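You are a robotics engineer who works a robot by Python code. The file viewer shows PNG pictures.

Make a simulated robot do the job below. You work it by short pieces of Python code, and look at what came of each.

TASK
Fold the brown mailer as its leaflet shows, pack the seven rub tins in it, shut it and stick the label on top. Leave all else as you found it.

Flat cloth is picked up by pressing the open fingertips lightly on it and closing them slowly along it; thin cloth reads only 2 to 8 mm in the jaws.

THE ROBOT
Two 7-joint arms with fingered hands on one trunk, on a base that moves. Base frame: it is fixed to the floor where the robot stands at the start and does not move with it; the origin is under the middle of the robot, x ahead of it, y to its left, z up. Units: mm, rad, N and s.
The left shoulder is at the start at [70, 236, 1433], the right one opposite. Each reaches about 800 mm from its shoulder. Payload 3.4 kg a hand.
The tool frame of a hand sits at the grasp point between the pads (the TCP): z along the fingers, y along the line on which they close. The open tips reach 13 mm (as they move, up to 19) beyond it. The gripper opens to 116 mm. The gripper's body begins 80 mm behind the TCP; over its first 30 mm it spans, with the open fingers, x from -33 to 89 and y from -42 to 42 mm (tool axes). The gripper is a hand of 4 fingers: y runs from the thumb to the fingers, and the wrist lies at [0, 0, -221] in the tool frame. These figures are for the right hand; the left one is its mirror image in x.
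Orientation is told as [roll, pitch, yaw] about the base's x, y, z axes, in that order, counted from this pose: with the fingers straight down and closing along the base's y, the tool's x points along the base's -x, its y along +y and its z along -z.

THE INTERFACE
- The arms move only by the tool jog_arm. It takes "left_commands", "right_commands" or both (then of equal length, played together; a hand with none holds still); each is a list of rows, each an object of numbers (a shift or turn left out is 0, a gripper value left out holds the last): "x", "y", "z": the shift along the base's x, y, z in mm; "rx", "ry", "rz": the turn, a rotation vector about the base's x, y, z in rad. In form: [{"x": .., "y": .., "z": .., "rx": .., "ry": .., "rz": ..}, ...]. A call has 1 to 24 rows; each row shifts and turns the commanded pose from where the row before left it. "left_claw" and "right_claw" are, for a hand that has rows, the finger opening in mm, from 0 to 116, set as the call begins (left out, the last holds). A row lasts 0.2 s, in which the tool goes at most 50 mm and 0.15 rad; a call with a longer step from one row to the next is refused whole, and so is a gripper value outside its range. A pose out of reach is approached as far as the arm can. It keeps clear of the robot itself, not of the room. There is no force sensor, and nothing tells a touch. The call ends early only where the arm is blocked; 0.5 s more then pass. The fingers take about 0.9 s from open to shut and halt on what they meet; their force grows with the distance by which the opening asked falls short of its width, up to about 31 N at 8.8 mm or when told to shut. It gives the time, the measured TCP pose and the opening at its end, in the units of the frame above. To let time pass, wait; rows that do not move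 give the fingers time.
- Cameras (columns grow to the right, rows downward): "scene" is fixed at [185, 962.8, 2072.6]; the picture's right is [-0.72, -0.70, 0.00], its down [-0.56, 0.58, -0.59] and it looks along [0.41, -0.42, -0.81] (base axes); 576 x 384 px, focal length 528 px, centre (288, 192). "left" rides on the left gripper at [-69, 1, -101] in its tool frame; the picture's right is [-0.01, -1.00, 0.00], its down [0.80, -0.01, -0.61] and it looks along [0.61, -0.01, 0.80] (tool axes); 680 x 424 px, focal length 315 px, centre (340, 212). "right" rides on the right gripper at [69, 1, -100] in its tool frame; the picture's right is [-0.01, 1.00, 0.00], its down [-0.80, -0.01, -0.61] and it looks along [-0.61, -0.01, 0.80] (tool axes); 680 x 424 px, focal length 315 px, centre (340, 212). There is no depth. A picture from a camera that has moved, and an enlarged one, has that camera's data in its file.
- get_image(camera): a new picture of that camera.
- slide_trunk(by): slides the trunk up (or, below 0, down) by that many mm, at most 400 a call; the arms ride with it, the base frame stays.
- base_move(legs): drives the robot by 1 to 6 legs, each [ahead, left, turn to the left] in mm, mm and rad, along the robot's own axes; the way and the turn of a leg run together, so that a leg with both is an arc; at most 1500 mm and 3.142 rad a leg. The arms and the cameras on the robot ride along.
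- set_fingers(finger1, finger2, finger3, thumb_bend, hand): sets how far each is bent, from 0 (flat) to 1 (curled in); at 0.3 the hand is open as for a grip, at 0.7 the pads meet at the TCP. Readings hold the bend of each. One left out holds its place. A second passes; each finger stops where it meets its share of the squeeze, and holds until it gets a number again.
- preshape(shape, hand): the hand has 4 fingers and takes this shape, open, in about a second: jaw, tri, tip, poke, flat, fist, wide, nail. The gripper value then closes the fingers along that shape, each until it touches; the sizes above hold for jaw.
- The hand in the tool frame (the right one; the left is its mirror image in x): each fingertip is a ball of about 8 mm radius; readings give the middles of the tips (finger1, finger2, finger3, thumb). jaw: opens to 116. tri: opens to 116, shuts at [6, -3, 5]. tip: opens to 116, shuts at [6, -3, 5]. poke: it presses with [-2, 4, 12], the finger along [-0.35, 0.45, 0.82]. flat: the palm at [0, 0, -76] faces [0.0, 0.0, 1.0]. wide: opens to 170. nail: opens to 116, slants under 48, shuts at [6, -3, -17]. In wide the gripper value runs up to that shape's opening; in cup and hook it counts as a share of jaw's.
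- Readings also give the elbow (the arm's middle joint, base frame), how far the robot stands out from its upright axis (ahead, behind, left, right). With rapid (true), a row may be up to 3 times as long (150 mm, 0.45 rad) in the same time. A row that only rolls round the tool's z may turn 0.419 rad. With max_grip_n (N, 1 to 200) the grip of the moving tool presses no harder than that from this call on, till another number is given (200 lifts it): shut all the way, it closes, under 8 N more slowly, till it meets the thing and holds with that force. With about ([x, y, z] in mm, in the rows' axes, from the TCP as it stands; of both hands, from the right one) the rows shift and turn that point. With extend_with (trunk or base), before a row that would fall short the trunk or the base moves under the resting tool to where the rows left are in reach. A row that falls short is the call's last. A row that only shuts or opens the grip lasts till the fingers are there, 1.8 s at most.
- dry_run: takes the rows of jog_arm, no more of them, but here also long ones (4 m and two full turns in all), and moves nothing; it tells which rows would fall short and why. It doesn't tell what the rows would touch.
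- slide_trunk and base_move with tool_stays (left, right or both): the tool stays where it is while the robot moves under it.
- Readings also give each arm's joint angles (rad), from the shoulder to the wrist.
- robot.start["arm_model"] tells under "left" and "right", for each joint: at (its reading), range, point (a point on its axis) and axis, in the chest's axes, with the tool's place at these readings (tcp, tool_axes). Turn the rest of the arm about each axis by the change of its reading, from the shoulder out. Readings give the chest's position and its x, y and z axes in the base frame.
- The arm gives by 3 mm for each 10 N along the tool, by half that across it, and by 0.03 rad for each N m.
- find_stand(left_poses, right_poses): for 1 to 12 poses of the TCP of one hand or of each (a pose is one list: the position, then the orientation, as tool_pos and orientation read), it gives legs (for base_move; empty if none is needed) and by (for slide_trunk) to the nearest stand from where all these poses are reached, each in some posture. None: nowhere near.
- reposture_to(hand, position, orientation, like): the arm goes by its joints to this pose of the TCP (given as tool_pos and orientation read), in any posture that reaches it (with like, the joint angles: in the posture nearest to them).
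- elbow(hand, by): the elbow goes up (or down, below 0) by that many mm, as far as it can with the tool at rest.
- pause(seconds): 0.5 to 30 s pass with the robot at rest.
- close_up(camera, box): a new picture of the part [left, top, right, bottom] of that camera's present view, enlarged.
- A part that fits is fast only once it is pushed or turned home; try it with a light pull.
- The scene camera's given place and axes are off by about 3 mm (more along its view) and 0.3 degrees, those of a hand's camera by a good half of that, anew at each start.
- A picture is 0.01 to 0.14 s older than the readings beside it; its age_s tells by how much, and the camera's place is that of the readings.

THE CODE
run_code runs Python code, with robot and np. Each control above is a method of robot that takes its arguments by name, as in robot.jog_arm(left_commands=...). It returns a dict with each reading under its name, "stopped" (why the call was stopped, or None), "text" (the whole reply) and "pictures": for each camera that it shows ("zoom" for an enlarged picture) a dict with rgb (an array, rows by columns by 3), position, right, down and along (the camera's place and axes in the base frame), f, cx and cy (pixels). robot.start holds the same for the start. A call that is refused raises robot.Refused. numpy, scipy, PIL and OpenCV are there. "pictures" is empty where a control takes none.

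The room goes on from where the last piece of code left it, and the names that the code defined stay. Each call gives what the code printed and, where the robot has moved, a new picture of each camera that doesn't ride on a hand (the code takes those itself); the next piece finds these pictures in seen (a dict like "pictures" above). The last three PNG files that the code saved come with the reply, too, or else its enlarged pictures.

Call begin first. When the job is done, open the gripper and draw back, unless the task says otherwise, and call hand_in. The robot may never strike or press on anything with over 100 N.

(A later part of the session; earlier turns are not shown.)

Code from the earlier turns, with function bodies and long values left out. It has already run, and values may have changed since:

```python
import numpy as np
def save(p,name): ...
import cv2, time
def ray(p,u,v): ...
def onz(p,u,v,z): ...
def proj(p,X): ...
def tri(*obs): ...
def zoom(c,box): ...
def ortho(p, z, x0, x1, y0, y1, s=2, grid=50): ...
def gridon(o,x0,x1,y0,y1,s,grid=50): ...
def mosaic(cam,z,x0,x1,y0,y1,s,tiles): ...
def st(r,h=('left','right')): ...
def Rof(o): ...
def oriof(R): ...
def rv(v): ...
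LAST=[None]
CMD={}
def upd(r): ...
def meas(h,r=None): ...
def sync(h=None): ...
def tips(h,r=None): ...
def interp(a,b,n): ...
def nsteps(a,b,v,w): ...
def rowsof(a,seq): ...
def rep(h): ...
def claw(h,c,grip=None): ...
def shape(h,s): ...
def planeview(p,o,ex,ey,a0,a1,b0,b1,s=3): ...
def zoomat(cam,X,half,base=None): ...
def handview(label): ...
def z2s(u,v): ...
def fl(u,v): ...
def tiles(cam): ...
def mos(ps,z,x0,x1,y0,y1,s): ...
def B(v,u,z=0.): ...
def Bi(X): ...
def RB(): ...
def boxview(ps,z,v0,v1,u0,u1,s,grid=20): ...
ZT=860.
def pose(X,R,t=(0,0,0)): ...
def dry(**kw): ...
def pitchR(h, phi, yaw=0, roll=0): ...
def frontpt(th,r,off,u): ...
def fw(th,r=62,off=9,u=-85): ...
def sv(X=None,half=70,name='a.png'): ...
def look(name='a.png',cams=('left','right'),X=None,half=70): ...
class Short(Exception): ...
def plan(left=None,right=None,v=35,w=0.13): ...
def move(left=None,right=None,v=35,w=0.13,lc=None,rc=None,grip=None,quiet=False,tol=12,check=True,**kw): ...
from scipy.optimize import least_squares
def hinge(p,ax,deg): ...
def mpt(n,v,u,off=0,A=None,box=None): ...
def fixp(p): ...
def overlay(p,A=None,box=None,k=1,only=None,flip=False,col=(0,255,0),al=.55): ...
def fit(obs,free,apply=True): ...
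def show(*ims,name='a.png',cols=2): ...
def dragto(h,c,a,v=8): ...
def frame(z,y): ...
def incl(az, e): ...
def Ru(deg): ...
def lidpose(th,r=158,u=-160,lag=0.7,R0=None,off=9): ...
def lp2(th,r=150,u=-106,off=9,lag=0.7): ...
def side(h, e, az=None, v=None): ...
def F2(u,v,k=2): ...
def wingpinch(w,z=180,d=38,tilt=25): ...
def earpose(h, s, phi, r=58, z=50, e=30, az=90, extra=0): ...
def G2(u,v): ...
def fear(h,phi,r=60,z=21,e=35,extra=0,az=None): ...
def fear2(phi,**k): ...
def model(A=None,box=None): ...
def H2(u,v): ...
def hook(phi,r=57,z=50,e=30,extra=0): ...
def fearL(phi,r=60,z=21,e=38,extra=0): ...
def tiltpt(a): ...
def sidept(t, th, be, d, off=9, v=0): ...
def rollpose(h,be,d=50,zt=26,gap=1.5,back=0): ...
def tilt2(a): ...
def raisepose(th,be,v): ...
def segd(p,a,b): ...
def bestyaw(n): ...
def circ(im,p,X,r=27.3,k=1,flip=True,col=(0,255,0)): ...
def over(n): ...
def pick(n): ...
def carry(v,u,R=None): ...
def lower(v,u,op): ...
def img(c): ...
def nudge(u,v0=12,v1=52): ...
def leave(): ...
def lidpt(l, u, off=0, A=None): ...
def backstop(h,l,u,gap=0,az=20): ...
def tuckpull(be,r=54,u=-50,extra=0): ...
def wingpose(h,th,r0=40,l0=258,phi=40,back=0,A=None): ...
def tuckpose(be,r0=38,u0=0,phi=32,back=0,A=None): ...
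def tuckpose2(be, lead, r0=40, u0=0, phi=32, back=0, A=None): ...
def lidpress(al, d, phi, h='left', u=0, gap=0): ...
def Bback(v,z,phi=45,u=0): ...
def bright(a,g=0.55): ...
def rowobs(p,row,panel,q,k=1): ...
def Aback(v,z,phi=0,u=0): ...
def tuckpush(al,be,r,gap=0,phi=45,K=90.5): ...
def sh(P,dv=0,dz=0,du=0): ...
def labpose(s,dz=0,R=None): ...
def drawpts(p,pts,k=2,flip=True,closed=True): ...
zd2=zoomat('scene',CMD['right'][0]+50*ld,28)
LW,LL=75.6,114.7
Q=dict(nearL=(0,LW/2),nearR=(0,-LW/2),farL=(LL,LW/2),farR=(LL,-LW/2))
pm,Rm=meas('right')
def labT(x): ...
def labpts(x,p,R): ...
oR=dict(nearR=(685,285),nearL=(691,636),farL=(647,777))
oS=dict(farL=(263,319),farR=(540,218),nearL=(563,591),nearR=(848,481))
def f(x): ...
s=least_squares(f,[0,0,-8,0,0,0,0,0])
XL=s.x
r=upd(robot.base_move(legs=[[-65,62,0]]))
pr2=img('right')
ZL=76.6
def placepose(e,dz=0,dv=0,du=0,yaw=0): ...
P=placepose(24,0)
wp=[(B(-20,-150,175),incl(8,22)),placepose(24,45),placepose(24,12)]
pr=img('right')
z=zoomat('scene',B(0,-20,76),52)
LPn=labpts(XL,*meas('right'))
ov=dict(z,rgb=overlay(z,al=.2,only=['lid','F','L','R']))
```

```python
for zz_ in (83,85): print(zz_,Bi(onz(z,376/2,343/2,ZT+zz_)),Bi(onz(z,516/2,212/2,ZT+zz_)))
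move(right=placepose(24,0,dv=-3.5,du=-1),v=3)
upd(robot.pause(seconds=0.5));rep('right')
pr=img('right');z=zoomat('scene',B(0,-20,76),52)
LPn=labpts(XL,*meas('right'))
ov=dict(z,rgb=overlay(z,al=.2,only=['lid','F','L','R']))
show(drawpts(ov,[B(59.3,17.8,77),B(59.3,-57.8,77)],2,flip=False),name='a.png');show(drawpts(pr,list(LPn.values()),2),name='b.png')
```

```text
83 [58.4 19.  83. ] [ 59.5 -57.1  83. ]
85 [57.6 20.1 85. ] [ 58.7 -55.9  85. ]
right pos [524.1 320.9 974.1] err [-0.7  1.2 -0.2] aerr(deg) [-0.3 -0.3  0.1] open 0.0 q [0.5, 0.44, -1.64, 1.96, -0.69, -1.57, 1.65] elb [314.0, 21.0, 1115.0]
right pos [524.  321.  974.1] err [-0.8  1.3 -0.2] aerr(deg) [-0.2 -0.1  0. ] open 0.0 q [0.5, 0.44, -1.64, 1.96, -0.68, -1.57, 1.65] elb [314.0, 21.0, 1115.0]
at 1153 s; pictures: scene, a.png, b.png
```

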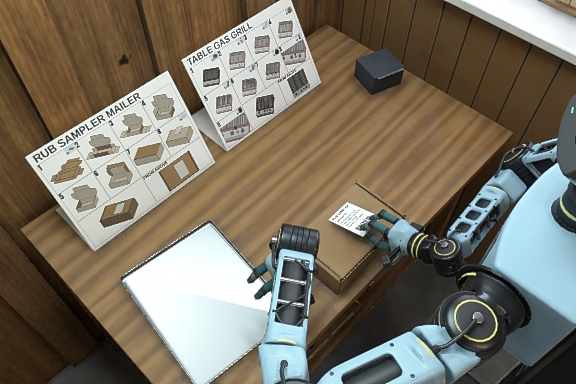

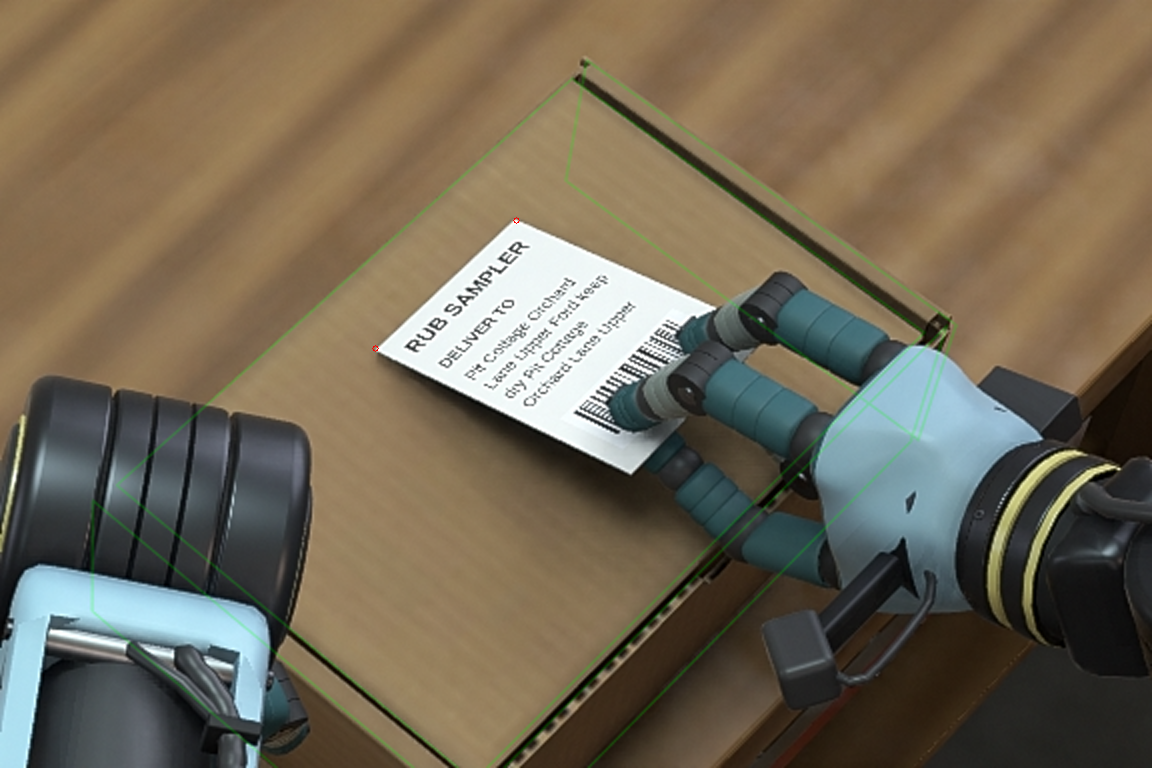

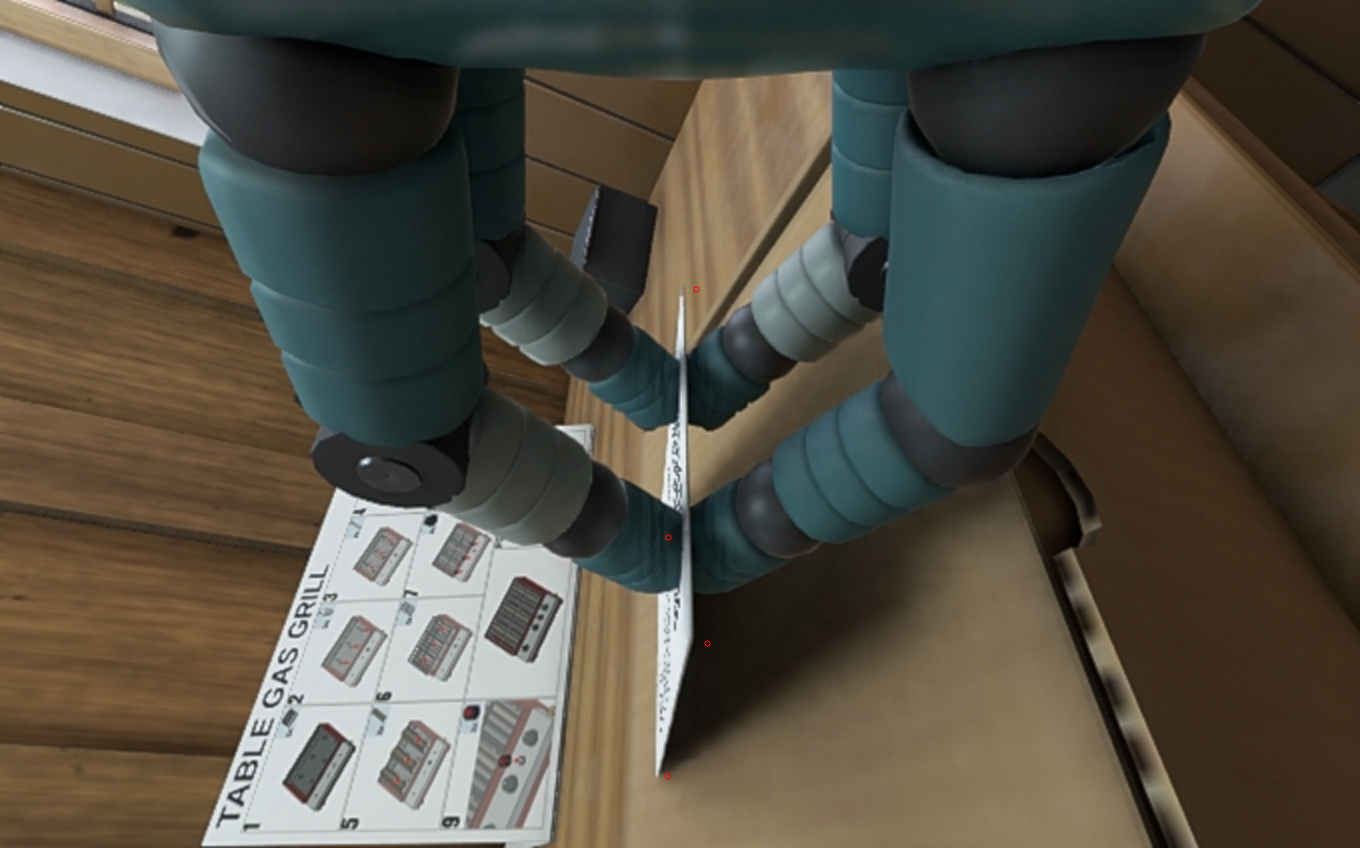

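```python
move(right=placepose(24,-5,dv=-4.5,du=-1),v=3)
def pin(v,u,z,phi=8): return pose(B(v,u,z),pitchR('left',phi),(-19,0,4.5))
wp=[(B(50,150,210),pitchR('left',10,-10)),pin(44,0,170),pin(44,-20,125),pin(44,-20,99)]
dry(left=wp+[pin(44,-20,86)])
move(left=wp,lc=30,v=18,w=0.08)
upd(robot.pause(seconds=0.5));rep('left');print(Bi(tips('left')[0]) if False else tips('left'))
pl=img('left');pr=img('right')
show(overlay(pl,flip=True,k=2,al=.2,only=['lid']),name='a.png');show(drawpts(pr,[B(0,0,0)],2),name='b.png')
```

```text
right pos [522.1 320.6 970.3] err [-1.7  0.9  1. ] aerr(deg) [-0.3 -0.2  0. ] open 0.0 q [0.49, 0.44, -1.65, 1.95, -0.7, -1.56, 1.66] elb [312.0, 19.0, 1114.0]
every row is in reach
left fingertips at the last pose, as now bent (base frame): [[610.0, 256.0, 947.0], [648.0, 256.0, 951.0], [648.0, 388.0, 952.0], [611.0, 388.0, 946.0]]
left pos [627.3 321.8 965.7] err [-1.9  0.8 -0.4] aerr(deg) [-0.2  0.  -0.1] open 28.3 q [1.38, 0.1, -1.83, 1.25, 1.33, -1.2, -0.33] elb [463.0, 580.0, 1282.0]
left pos [627.3 322.  965.7] err [-1.9  1.  -0.4] aerr(deg) [-0.2  0.  -0.1] open 28.3 q [1.38, 0.1, -1.83, 1.25, 1.33, -1.2, -0.33] elb [463.0, 580.0, 1282.0]
[[608.6 298.5 958.1]
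 [646.4 298.7 963.2]
 [646.6 345.3 963.8]
 [610.8 344.8 958. ]]
at 1159 s; pictures: scene, a.png, b.png
```

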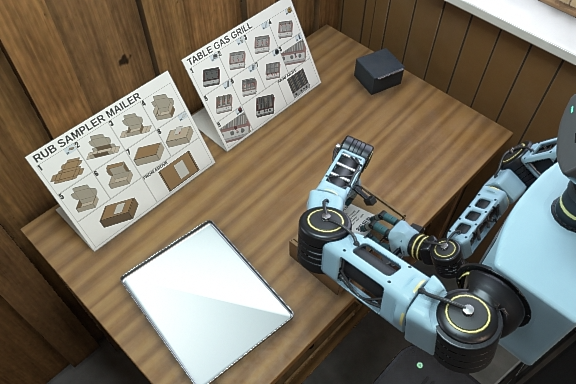

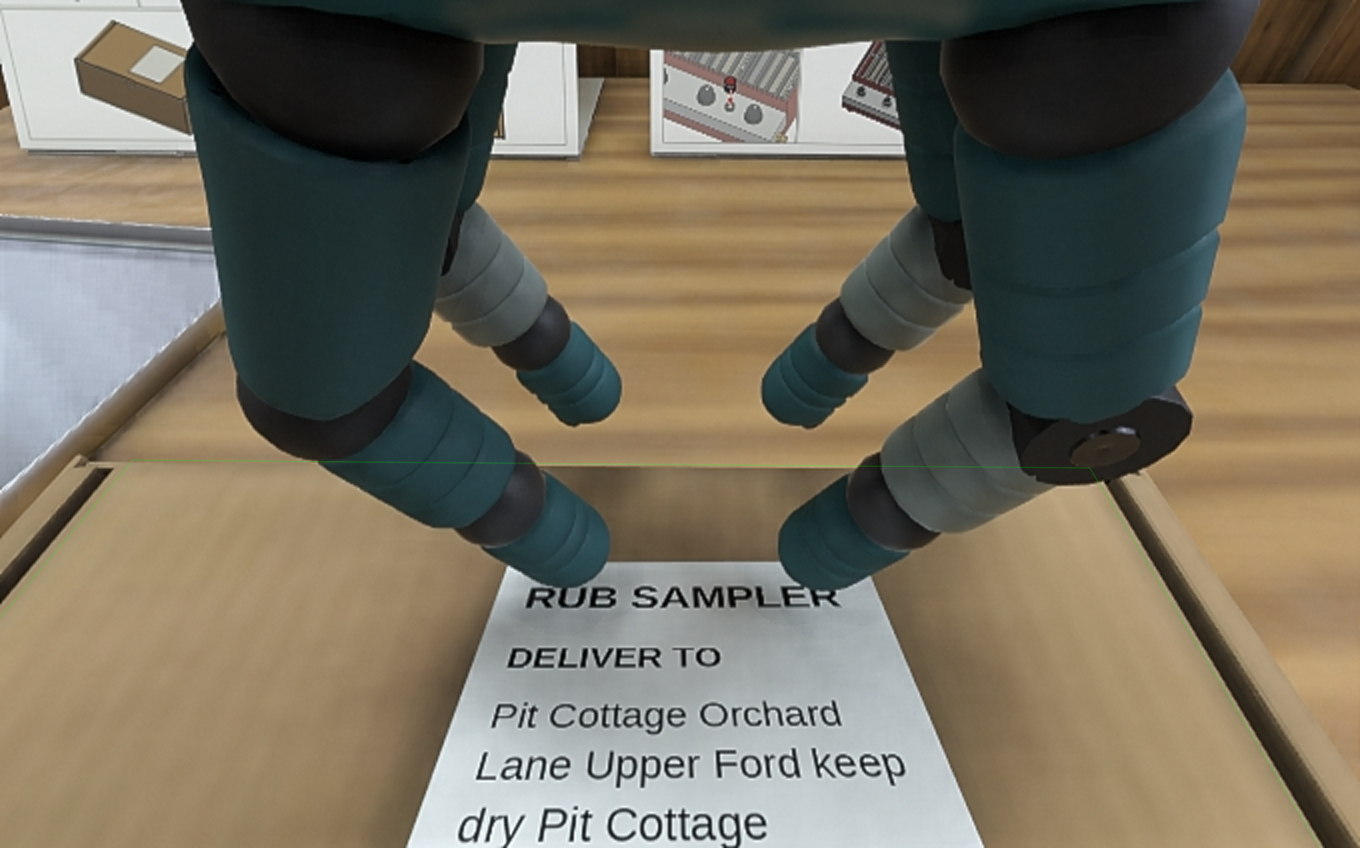

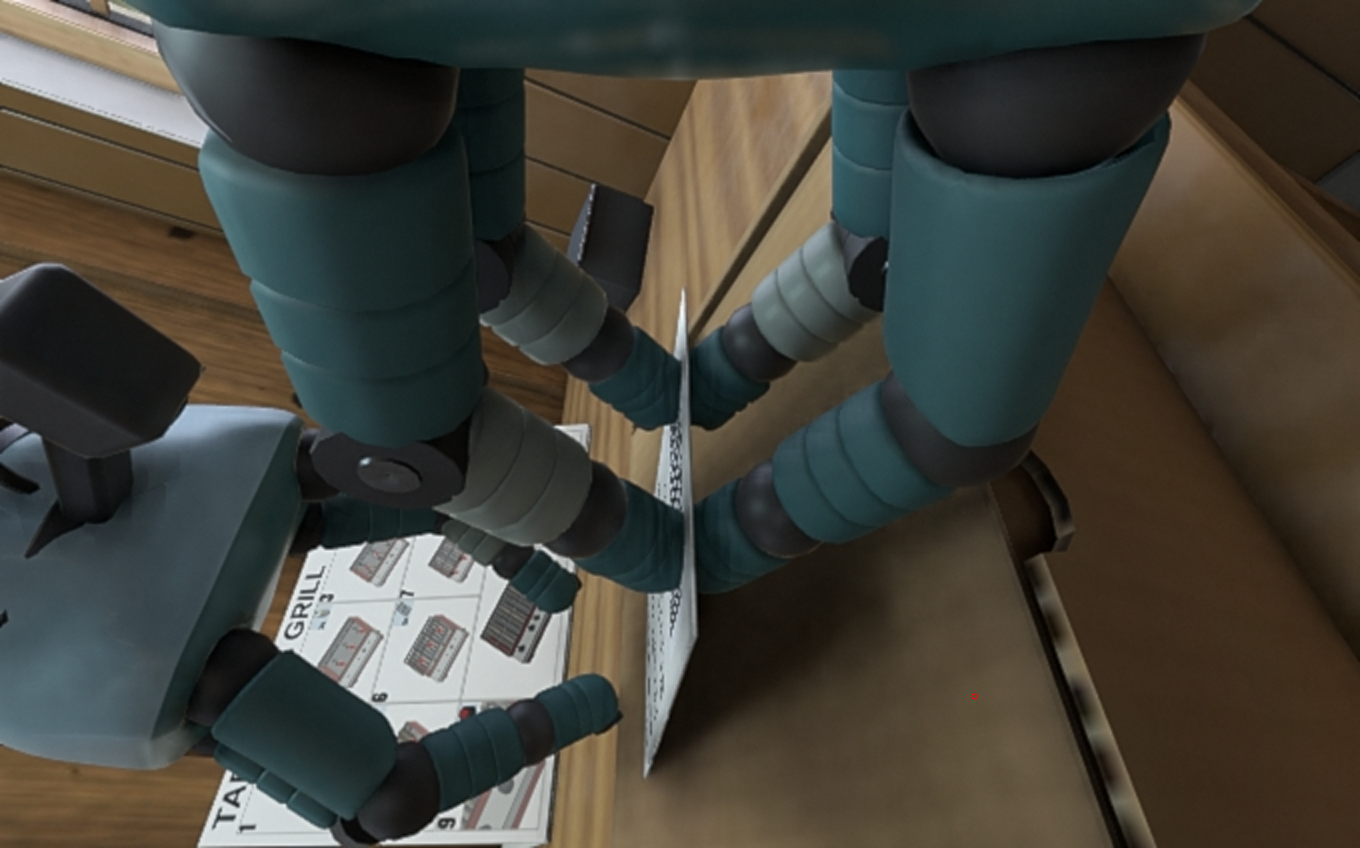

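```python
for q in [(507,567),(690,562),(872,575),(690,467),(111,468),(1100,478)]: print(q,Bi(onz(pl,*F2(*q),ZT+77.3)))
move(left=pin(45,-20.5,89),v=3)
upd(robot.pause(seconds=0.5));rep('left')
p1=img('right');z1=zoomat('right',B(45,0,85),40,p1)
show(p1['rgb'][::-1,::-1],z1['rgb'][::-1,::-1],name='a.png')
```

```text
(507, 567) [51.4 19.7 77.3]
(690, 562) [ 53.  -19.9  77.3]
(872, 575) [ 50.2 -58.9  77.3]
(690, 467) [ 80.6 -20.   77.3]
(111, 468) [ 78.7 123.3  77.3]
(1100, 478) [  78.1 -120.7   77.3]
left pos [628.5 321.5 957.5] err [-1.7  1.   1.4] aerr(deg) [-0.1  0.  -0.2] open 29.0 q [1.37, 0.09, -1.83, 1.22, 1.33, -1.19, -0.34] elb [463.0, 578.0, 1276.0]
left pos [628.6 321.5 957.4] err [-1.6  1.   1.3] aerr(deg) [-0.1  0.  -0.2] open 29.1 q [1.37, 0.08, -1.83, 1.22, 1.33, -1.19, -0.34] elb [463.0, 578.0, 1276.0]
at 1160 s; pictures: scene, a.png
```

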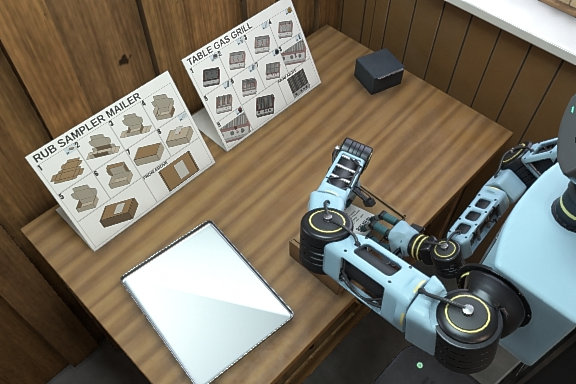

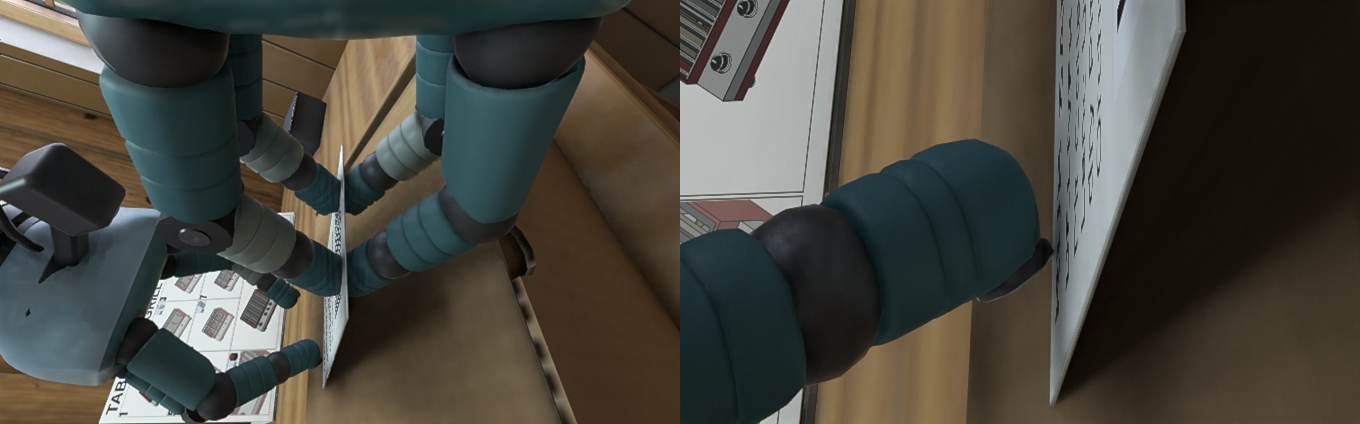

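```python
move(left=pin(45,-20.5,86.3),v=2)
print(claw('right',8),LAST[0]['right_fingertips'])
p1=img('right');l1=img('left')
P=CMD['right']
move(right=[sh(P,-8,0),sh(P,-18,0),sh(P,-40,2)],v=3)
upd(robot.pause(seconds=0.5))
pr=img('right');pl=img('left')
show(p1['rgb'][::-1,::-1],l1['rgb'][::-1,::-1],pr['rgb'][::-1,::-1],pl['rgb'][::-1,::-1],name='a.png')
```

```text
left pos [628.8 321.  957.1] err [-1.4  0.5  3.7] aerr(deg) [-0.5  0.  -0.2] open 29.5 q [1.36, 0.09, -1.83, 1.22, 1.33, -1.19, -0.35] elb [463.0, 578.0, 1276.0]
8.3 [[19.1, 8.8, 3.8], [-18.7, 9.7, 3.6], [-19.1, -8.2, 4.1], [19.2, -8.8, 3.7]]
right pos [483.4 319.5 971.6] err [-0.4 -0.2  0.3] aerr(deg) [-0.1 -0.2  0.2] open 7.7 q [0.44, 0.44, -1.71, 2.0, -0.77, -1.65, 1.66] elb [300.0, 18.0, 1103.0]
at 1168 s; pictures: scene, a.png
```

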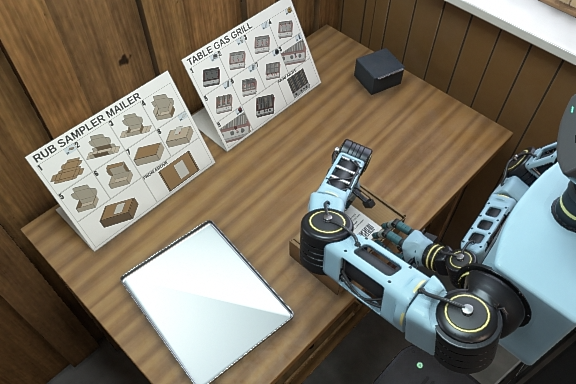

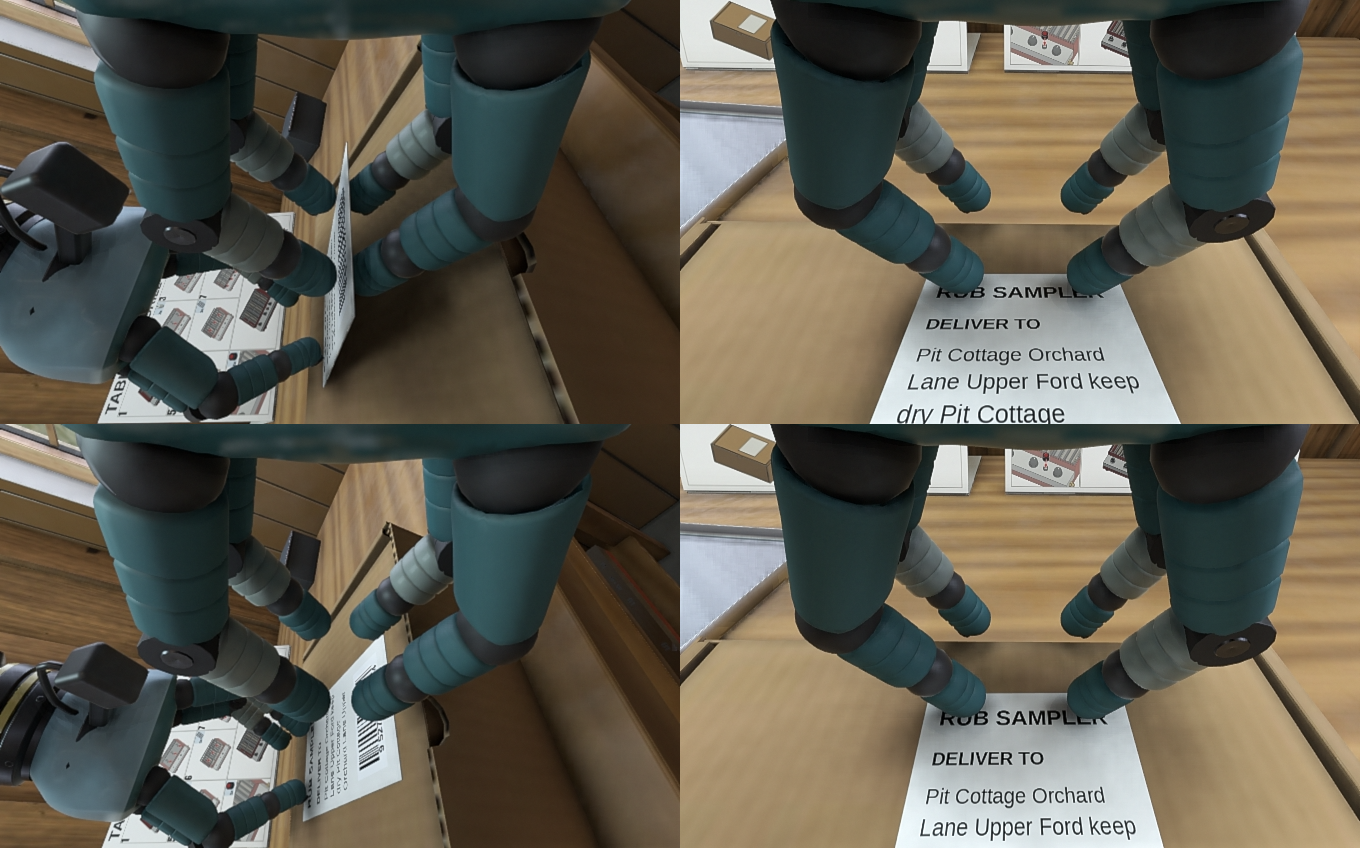

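```python
move(left=pin(45,-20.5,83.5),v=2);upd(robot.pause(seconds=1.5))
move(left=pin(40,-20.5,115),v=8)
move(right=[sh(CMD['right'],-15,15,-20),(B(-70,-190,170),incl(10,30))],rc=40,v=20,w=0.08)
RP=frame([0,0,-1],[-1,0,0])
def press4(v,u,z): return pose(B(v,u,z),RP,(0,0,4.2))
move(left=[(B(20,-20,125),pitchR('left',4,-45)),press4(-3,-20,110),press4(-3,-20,92)],lc=76,v=12,w=0.1)
l0=img('left')
move(left=press4(-3,-20,80),v=2);upd(robot.pause(seconds=3));rep('left');print(np.array([Bi(t) for t in tips('left')]))
pl=img('left');z=zoomat('scene',B(0,-20,76),60)
show(l0['rgb'][::-1,::-1],pl['rgb'][::-1,::-1],z['rgb'],name='a.png')
```

```text
left pos [629.  322.3 954. ] err [-1.2  1.8  3.4] aerr(deg) [-0.1  0.3 -0.1] open 29.1 q [1.36, 0.08, -1.83, 1.2, 1.33, -1.19, -0.35] elb [461.0, 575.0, 1274.0]
left pos [624.8 320.9 983.7] err [-0.4  0.4  1.6] aerr(deg) [-0.2 -0.  -0.1] open 29.9 q [1.42, 0.12, -1.82, 1.3, 1.36, -1.22, -0.3] elb [465.0, 586.0, 1298.0]
DRY: right hand would fall short: row 10 (row 10: joint 4 at its end (1 is at the shoulder); short by 10.0 mm and 0.017 rad; the last pose is in reach with the trunk moved by 50.0 mm; with extend_with the robot looks for a place from which the rows are in reach)
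right fingertips at the last pose, as now bent (base frame): [[501.0, 172.0, 1037.0], [508.0, 134.0, 1037.0], [497.0, 132.0, 1017.0], [489.0, 169.0, 1017.0]]
Traceback (most recent call last):
  File "code177", line 3, in <module>
    move(right=[sh(CMD['right'],-15,15,-20),(B(-70,-190,170),incl(10,30))],rc=40,v=20,w=0.08)
    ~~~~^^^^^^^^^^^^^^^^^^^^^^^^^^^^^^^^^^^^^^^^^^^^^^^^^^^^^^^^^^^^^^^^^^^^^^^^^^^^^^^^^^^^^
  File "code19", line 29, in move
    print('DRY:',t[:900]);raise Short()
                          ^^^^^^^^^^^^^
Short
at 1171 s; pictures: scene
```

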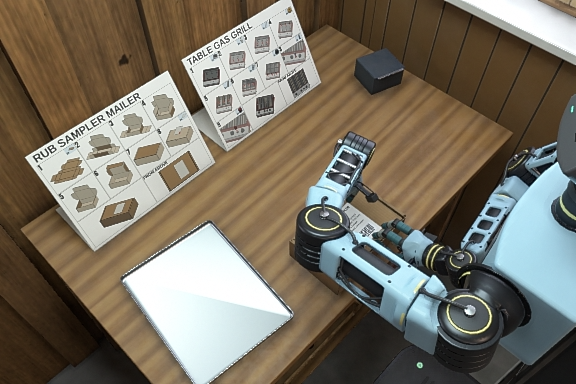

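```python
move(right=[sh(CMD['right'],-10,12,-30),(B(-60,-150,140),incl(10,25)),(B(-30,-230,145),incl(10,25))],rc=40,v=20,w=0.08)
RP=frame([0,0,-1],[-1,0,0])
def press4(v,u,z): return pose(B(v,u,z),RP,(0,0,4.2))
move(left=[(B(20,-20,125),pitchR('left',4,-45)),press4(-3,-20,110),press4(-3,-20,92)],lc=76,v=12,w=0.1)
l0=img('left')
move(left=press4(-3,-20,80),v=2);upd(robot.pause(seconds=3));rep('left');print(np.array([Bi(t) for t in tips('left')]))
pl=img('left');z=zoomat('scene',B(0,-20,76),60)
show(l0['rgb'][::-1,::-1],pl['rgb'][::-1,::-1],z['rgb'],name='a.png')
```

```text
right pos [ 535.5  110.3 1004.7] err [-1.5 -0.7 -0.3] aerr(deg) [-0.2 -0.3  0.1] open 39.8 q [0.64, 1.37, -1.68, 2.33, -0.78, -0.94, 1.94] elb [238.0, -154.0, 1275.0]
left pos [563.3 322.2 956.3] err [-0.7  1.2  0.1] aerr(deg) [-0.1  0.1  0. ] open 75.9 q [1.4, 0.14, -1.88, 1.4, 1.44, -1.22, -1.82] elb [462.0, 592.0, 1287.0]
left pos [563.  321.4 950.2] err [-1.   0.4  6. ] aerr(deg) [-0.1 -0.7  0.1] open 75.4 q [1.38, 0.13, -1.89, 1.39, 1.42, -1.2, -1.82] elb [463.0, 587.0, 1284.0]
left pos [563.2 321.3 950. ] err [-0.8  0.3  5.8] aerr(deg) [ 0.1 -1.1  0.1] open 76.0 q [1.38, 0.13, -1.89, 1.39, 1.41, -1.2, -1.81] elb [463.0, 587.0, 1284.0]
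[[-49.3  -0.7  84.1]
 [-49.9 -38.9  83.9]
 [ 43.1 -39.2  85.8]
 [ 42.8  -1.5  86.3]]
at 1184 s; pictures: scene, a.png
```

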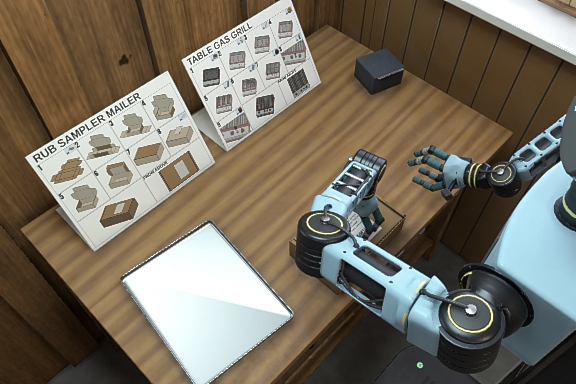

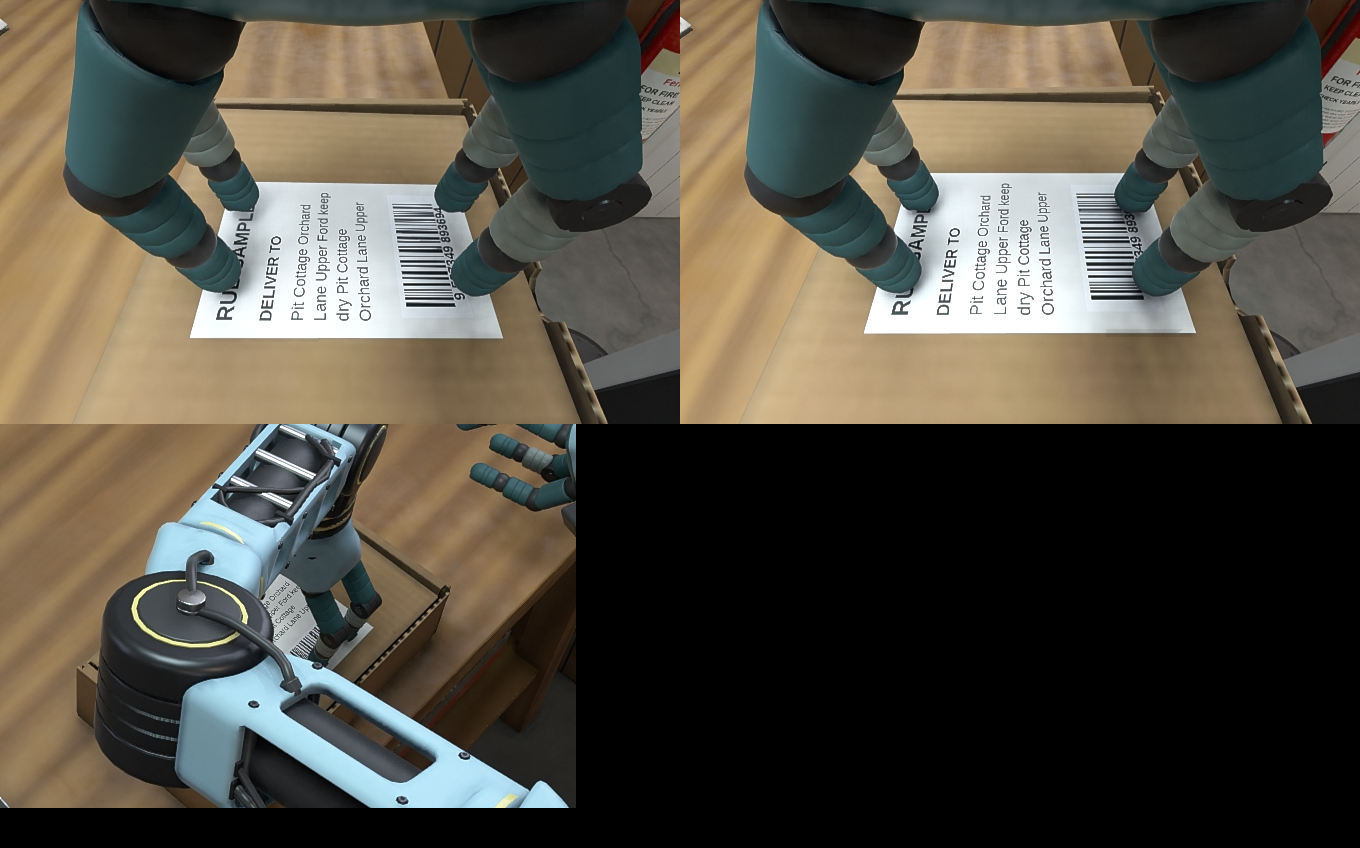

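```python
move(left=press4(-3,-20,100),v=6)
print(claw('left',24))
move(left=[press4(-3,-20,90),press4(-3,-20,81)],v=2.5);upd(robot.pause(seconds=2));rep('left')
move(left=press4(-3,-20,100),v=6)
print(claw('left',76))
for uu in (-7,-33):
    move(left=[press4(-3,uu,98),press4(-3,uu,89)],v=6,quiet=True)
    move(left=press4(-3,uu,81),v=2.5,quiet=True);upd(robot.pause(seconds=1.5));rep('left')
    move(left=press4(-3,uu,98),v=6,quiet=True)
move(left=press4(-3,-20,100),v=6);upd(robot.pause(seconds=0.5))
l1=img('left')
show(cv2.resize(l1['rgb'],None,fx=2,fy=2,interpolation=cv2.INTER_CUBIC)[::-1,::-1],name='a.png')
```

```text
left pos [564.4 322.3 964.7] err [0.4 1.3 0.5] aerr(deg) [ 0.  0. -0.] open 76.1 q [1.4, 0.14, -1.86, 1.42, 1.44, -1.24, -1.82] elb [465.0, 593.0, 1292.0]
22.8
left pos [563.6 321.6 950.7] err [-0.4  0.6  5.5] aerr(deg) [ 0.1 -0.3  0.1] open 23.6 q [1.4, 0.13, -1.9, 1.4, 1.45, -1.2, -1.82] elb [464.0, 590.0, 1286.0]
left pos [563.3 322.  950.4] err [-0.7  1.   5.2] aerr(deg) [-0.  -0.5 -0.1] open 25.2 q [1.4, 0.13, -1.9, 1.4, 1.44, -1.2, -1.82] elb [464.0, 590.0, 1286.0]
left pos [562.2 322.5 964.5] err [-1.8  1.5  0.3] aerr(deg) [0.1 0.1 0.1] open 24.1 q [1.42, 0.14, -1.88, 1.43, 1.46, -1.23, -1.81] elb [466.0, 592.0, 1292.0]
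75.0
left pos [563.8 334.9 948.8] err [-0.2  0.9  3.6] aerr(deg) [ 0.2 -0.7  0. ] open 75.9 q [1.4, 0.17, -1.9, 1.44, 1.42, -1.2, -1.81] elb [462.0, 600.0, 1286.0]
left pos [562.6 307.7 949.7] err [-1.4 -0.3  4.5] aerr(deg) [-0.1 -0.8  0.1] open 75.0 q [1.39, 0.08, -1.89, 1.35, 1.44, -1.2, -1.81] elb [461.0, 578.0, 1285.0]
left pos [562.7 321.3 965.3] err [-1.3  0.3  1.1] aerr(deg) [-0.1 -0.1  0. ] open 76.4 q [1.42, 0.14, -1.87, 1.43, 1.46, -1.23, -1.81] elb [464.0, 591.0, 1291.0]
at 1206 s; pictures: scene, a.png
```

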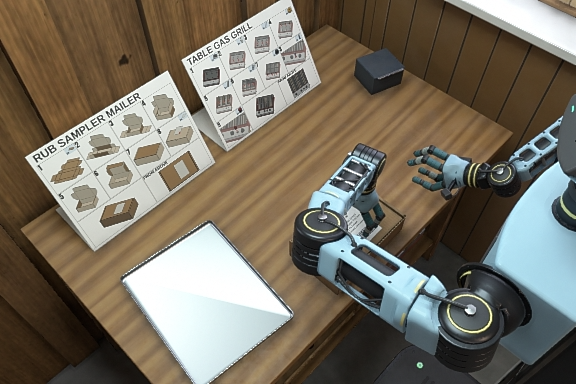

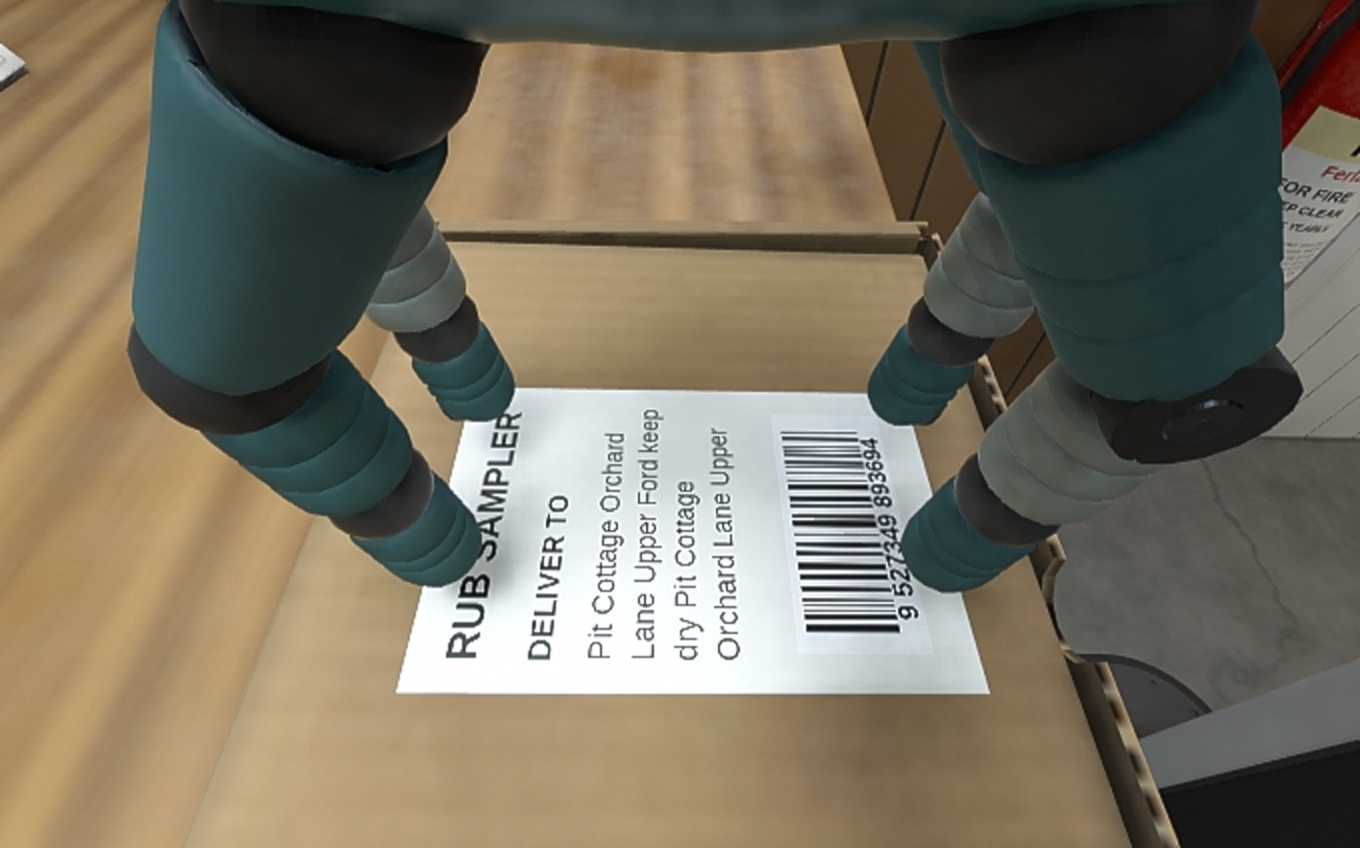

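```python
move(left=[press4(-3,-20,90),press4(-3,-20,82.5)],v=2.5)
la=img('left');sa=zoom('scene',[330,180,420,240])
move(left=press4(-3,-13,82.5),v=1.5)
lb=img('left');sb=zoom('scene',[330,180,420,240])
move(left=press4(-3,-13,100),v=5,quiet=True);move(left=press4(-3,-20,100),v=5);upd(robot.pause(seconds=0.5))
l2=img('left')
show(la['rgb'][::-1,::-1],lb['rgb'][::-1,::-1],l1['rgb'][::-1,::-1],l2['rgb'][::-1,::-1],name='a.png');show(sa['rgb'],sb['rgb'],name='b.png')
```

```text
left pos [562.5 321.8 950.4] err [-1.5  0.8  3.7] aerr(deg) [ 0.1 -0.3 -0.1] open 76.0 q [1.39, 0.13, -1.88, 1.4, 1.43, -1.21, -1.82] elb [464.0, 590.0, 1283.0]
left pos [563.8 326.9 950.1] err [-0.2 -1.1  3.4] aerr(deg) [-0.1 -0.5 -0.2] open 76.6 q [1.39, 0.15, -1.9, 1.42, 1.43, -1.19, -1.82] elb [464.0, 595.0, 1287.0]
left pos [562.8 321.6 964.3] err [-1.2  0.6  0.1] aerr(deg) [0.1 0.2 0. ] open 75.7 q [1.41, 0.14, -1.87, 1.42, 1.46, -1.23, -1.82] elb [465.0, 593.0, 1292.0]
at 1212 s; pictures: scene, a.png, b.png
```

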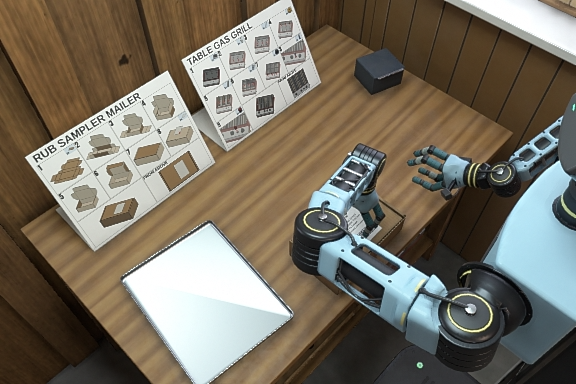

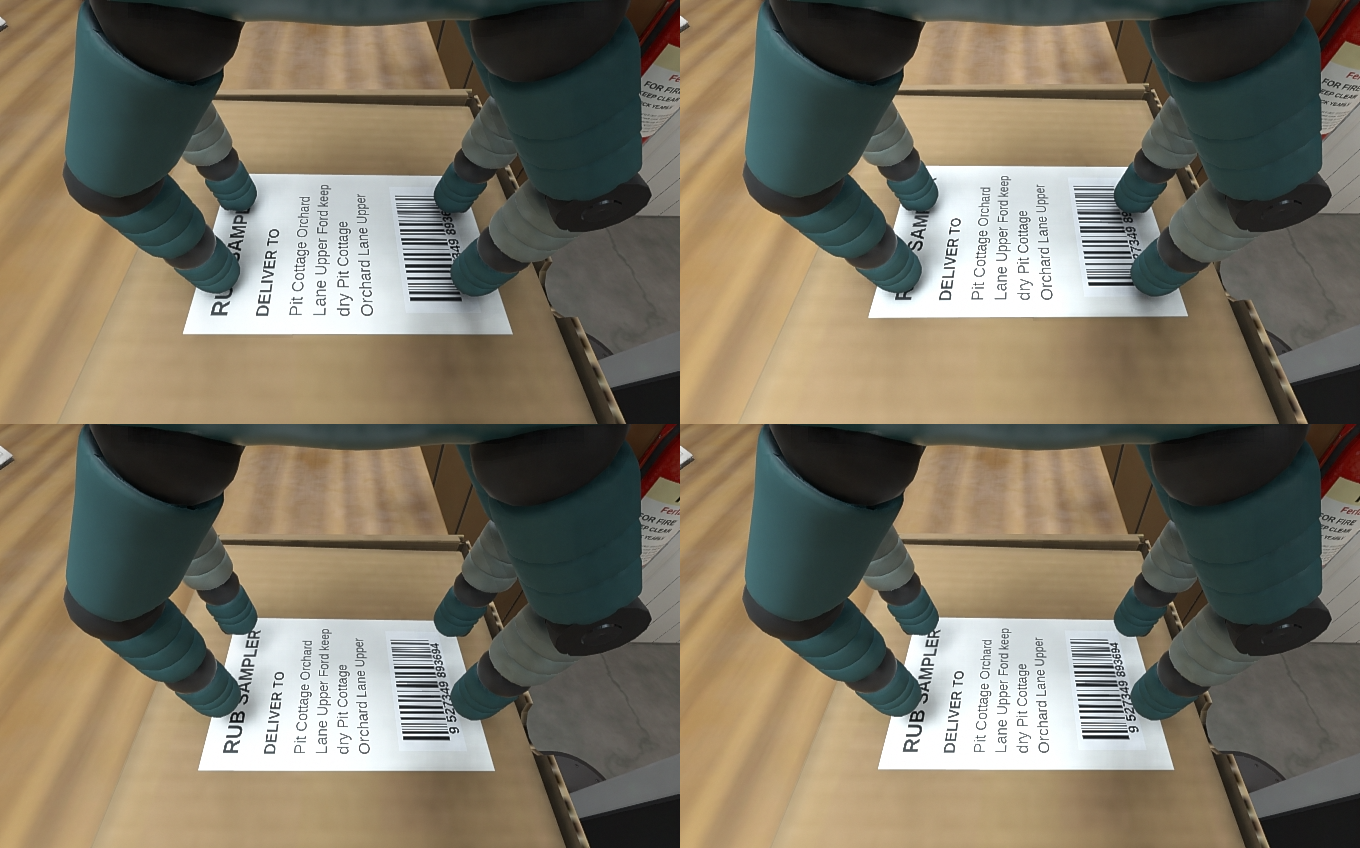

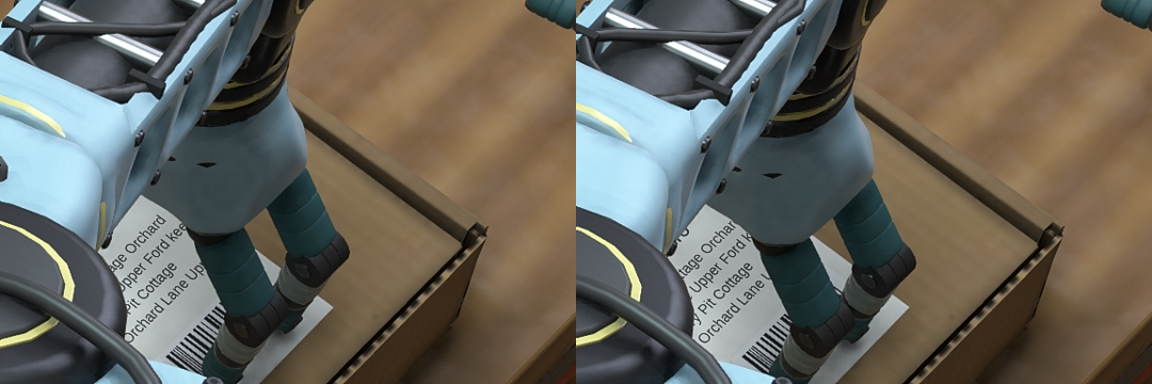

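```python
R0=pitchR('left',0)
def pr_(v,u,z): return pose(B(v,u,z),R0,(0,0,4.5))
move(left=[press4(-3,-20,115),(B(10,-60,120),pitchR('left',0,-45)),pr_(12,-88,105),pr_(12,-88,92)],lc=116,v=12,w=0.1)
s0=zoom('scene',[330,170,420,230]);l0=img('left')
move(left=pr_(12,-88,83),v=2)
la=img('left');sa=zoom('scene',[330,170,420,230])
move(left=pr_(18,-88,83),v=1.5)
lb=img('left');sb=zoom('scene',[330,170,420,230])
move(left=pr_(18,-88,95),v=4,quiet=True);move(left=pr_(12,-88,92),v=4);upd(robot.pause(seconds=0.5))
l2=img('left');s2=zoom('scene',[330,170,420,230])
show(l0['rgb'][::-1,::-1],la['rgb'][::-1,::-1],lb['rgb'][::-1,::-1],l2['rgb'][::-1,::-1],name='a.png');show(s0['rgb'],sa['rgb'],sb['rgb'],s2['rgb'],name='b.png')
```

```text
left pos [577.8 254.  957. ] err [-1.2  1.   0.5] aerr(deg) [-0.2  0.2  0.3] open 115.9 q [1.32, -0.13, -1.82, 1.04, 1.46, -1.27, -0.34] elb [451.0, 518.0, 1273.0]
left pos [578.2 253.9 948.6] err [-0.8  0.9  1.1] aerr(deg) [-0.1  0.1  0.1] open 115.9 q [1.31, -0.14, -1.82, 1.02, 1.45, -1.25, -0.35] elb [451.0, 515.0, 1268.0]
left pos [583.3 253.5 948.1] err [-1.7  0.5  0.6] aerr(deg) [-0.1  0.2  0.3] open 115.8 q [1.3, -0.15, -1.82, 0.98, 1.46, -1.26, -0.38] elb [448.0, 510.0, 1267.0]
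left pos [576.9 254.7 959.1] err [-2.1  1.7  2.6] aerr(deg) [-0.2  0.1  0.3] open 115.8 q [1.32, -0.13, -1.81, 1.05, 1.45, -1.27, -0.34] elb [453.0, 518.0, 1273.0]
at 1221 s; pictures: scene, a.png, b.png
```

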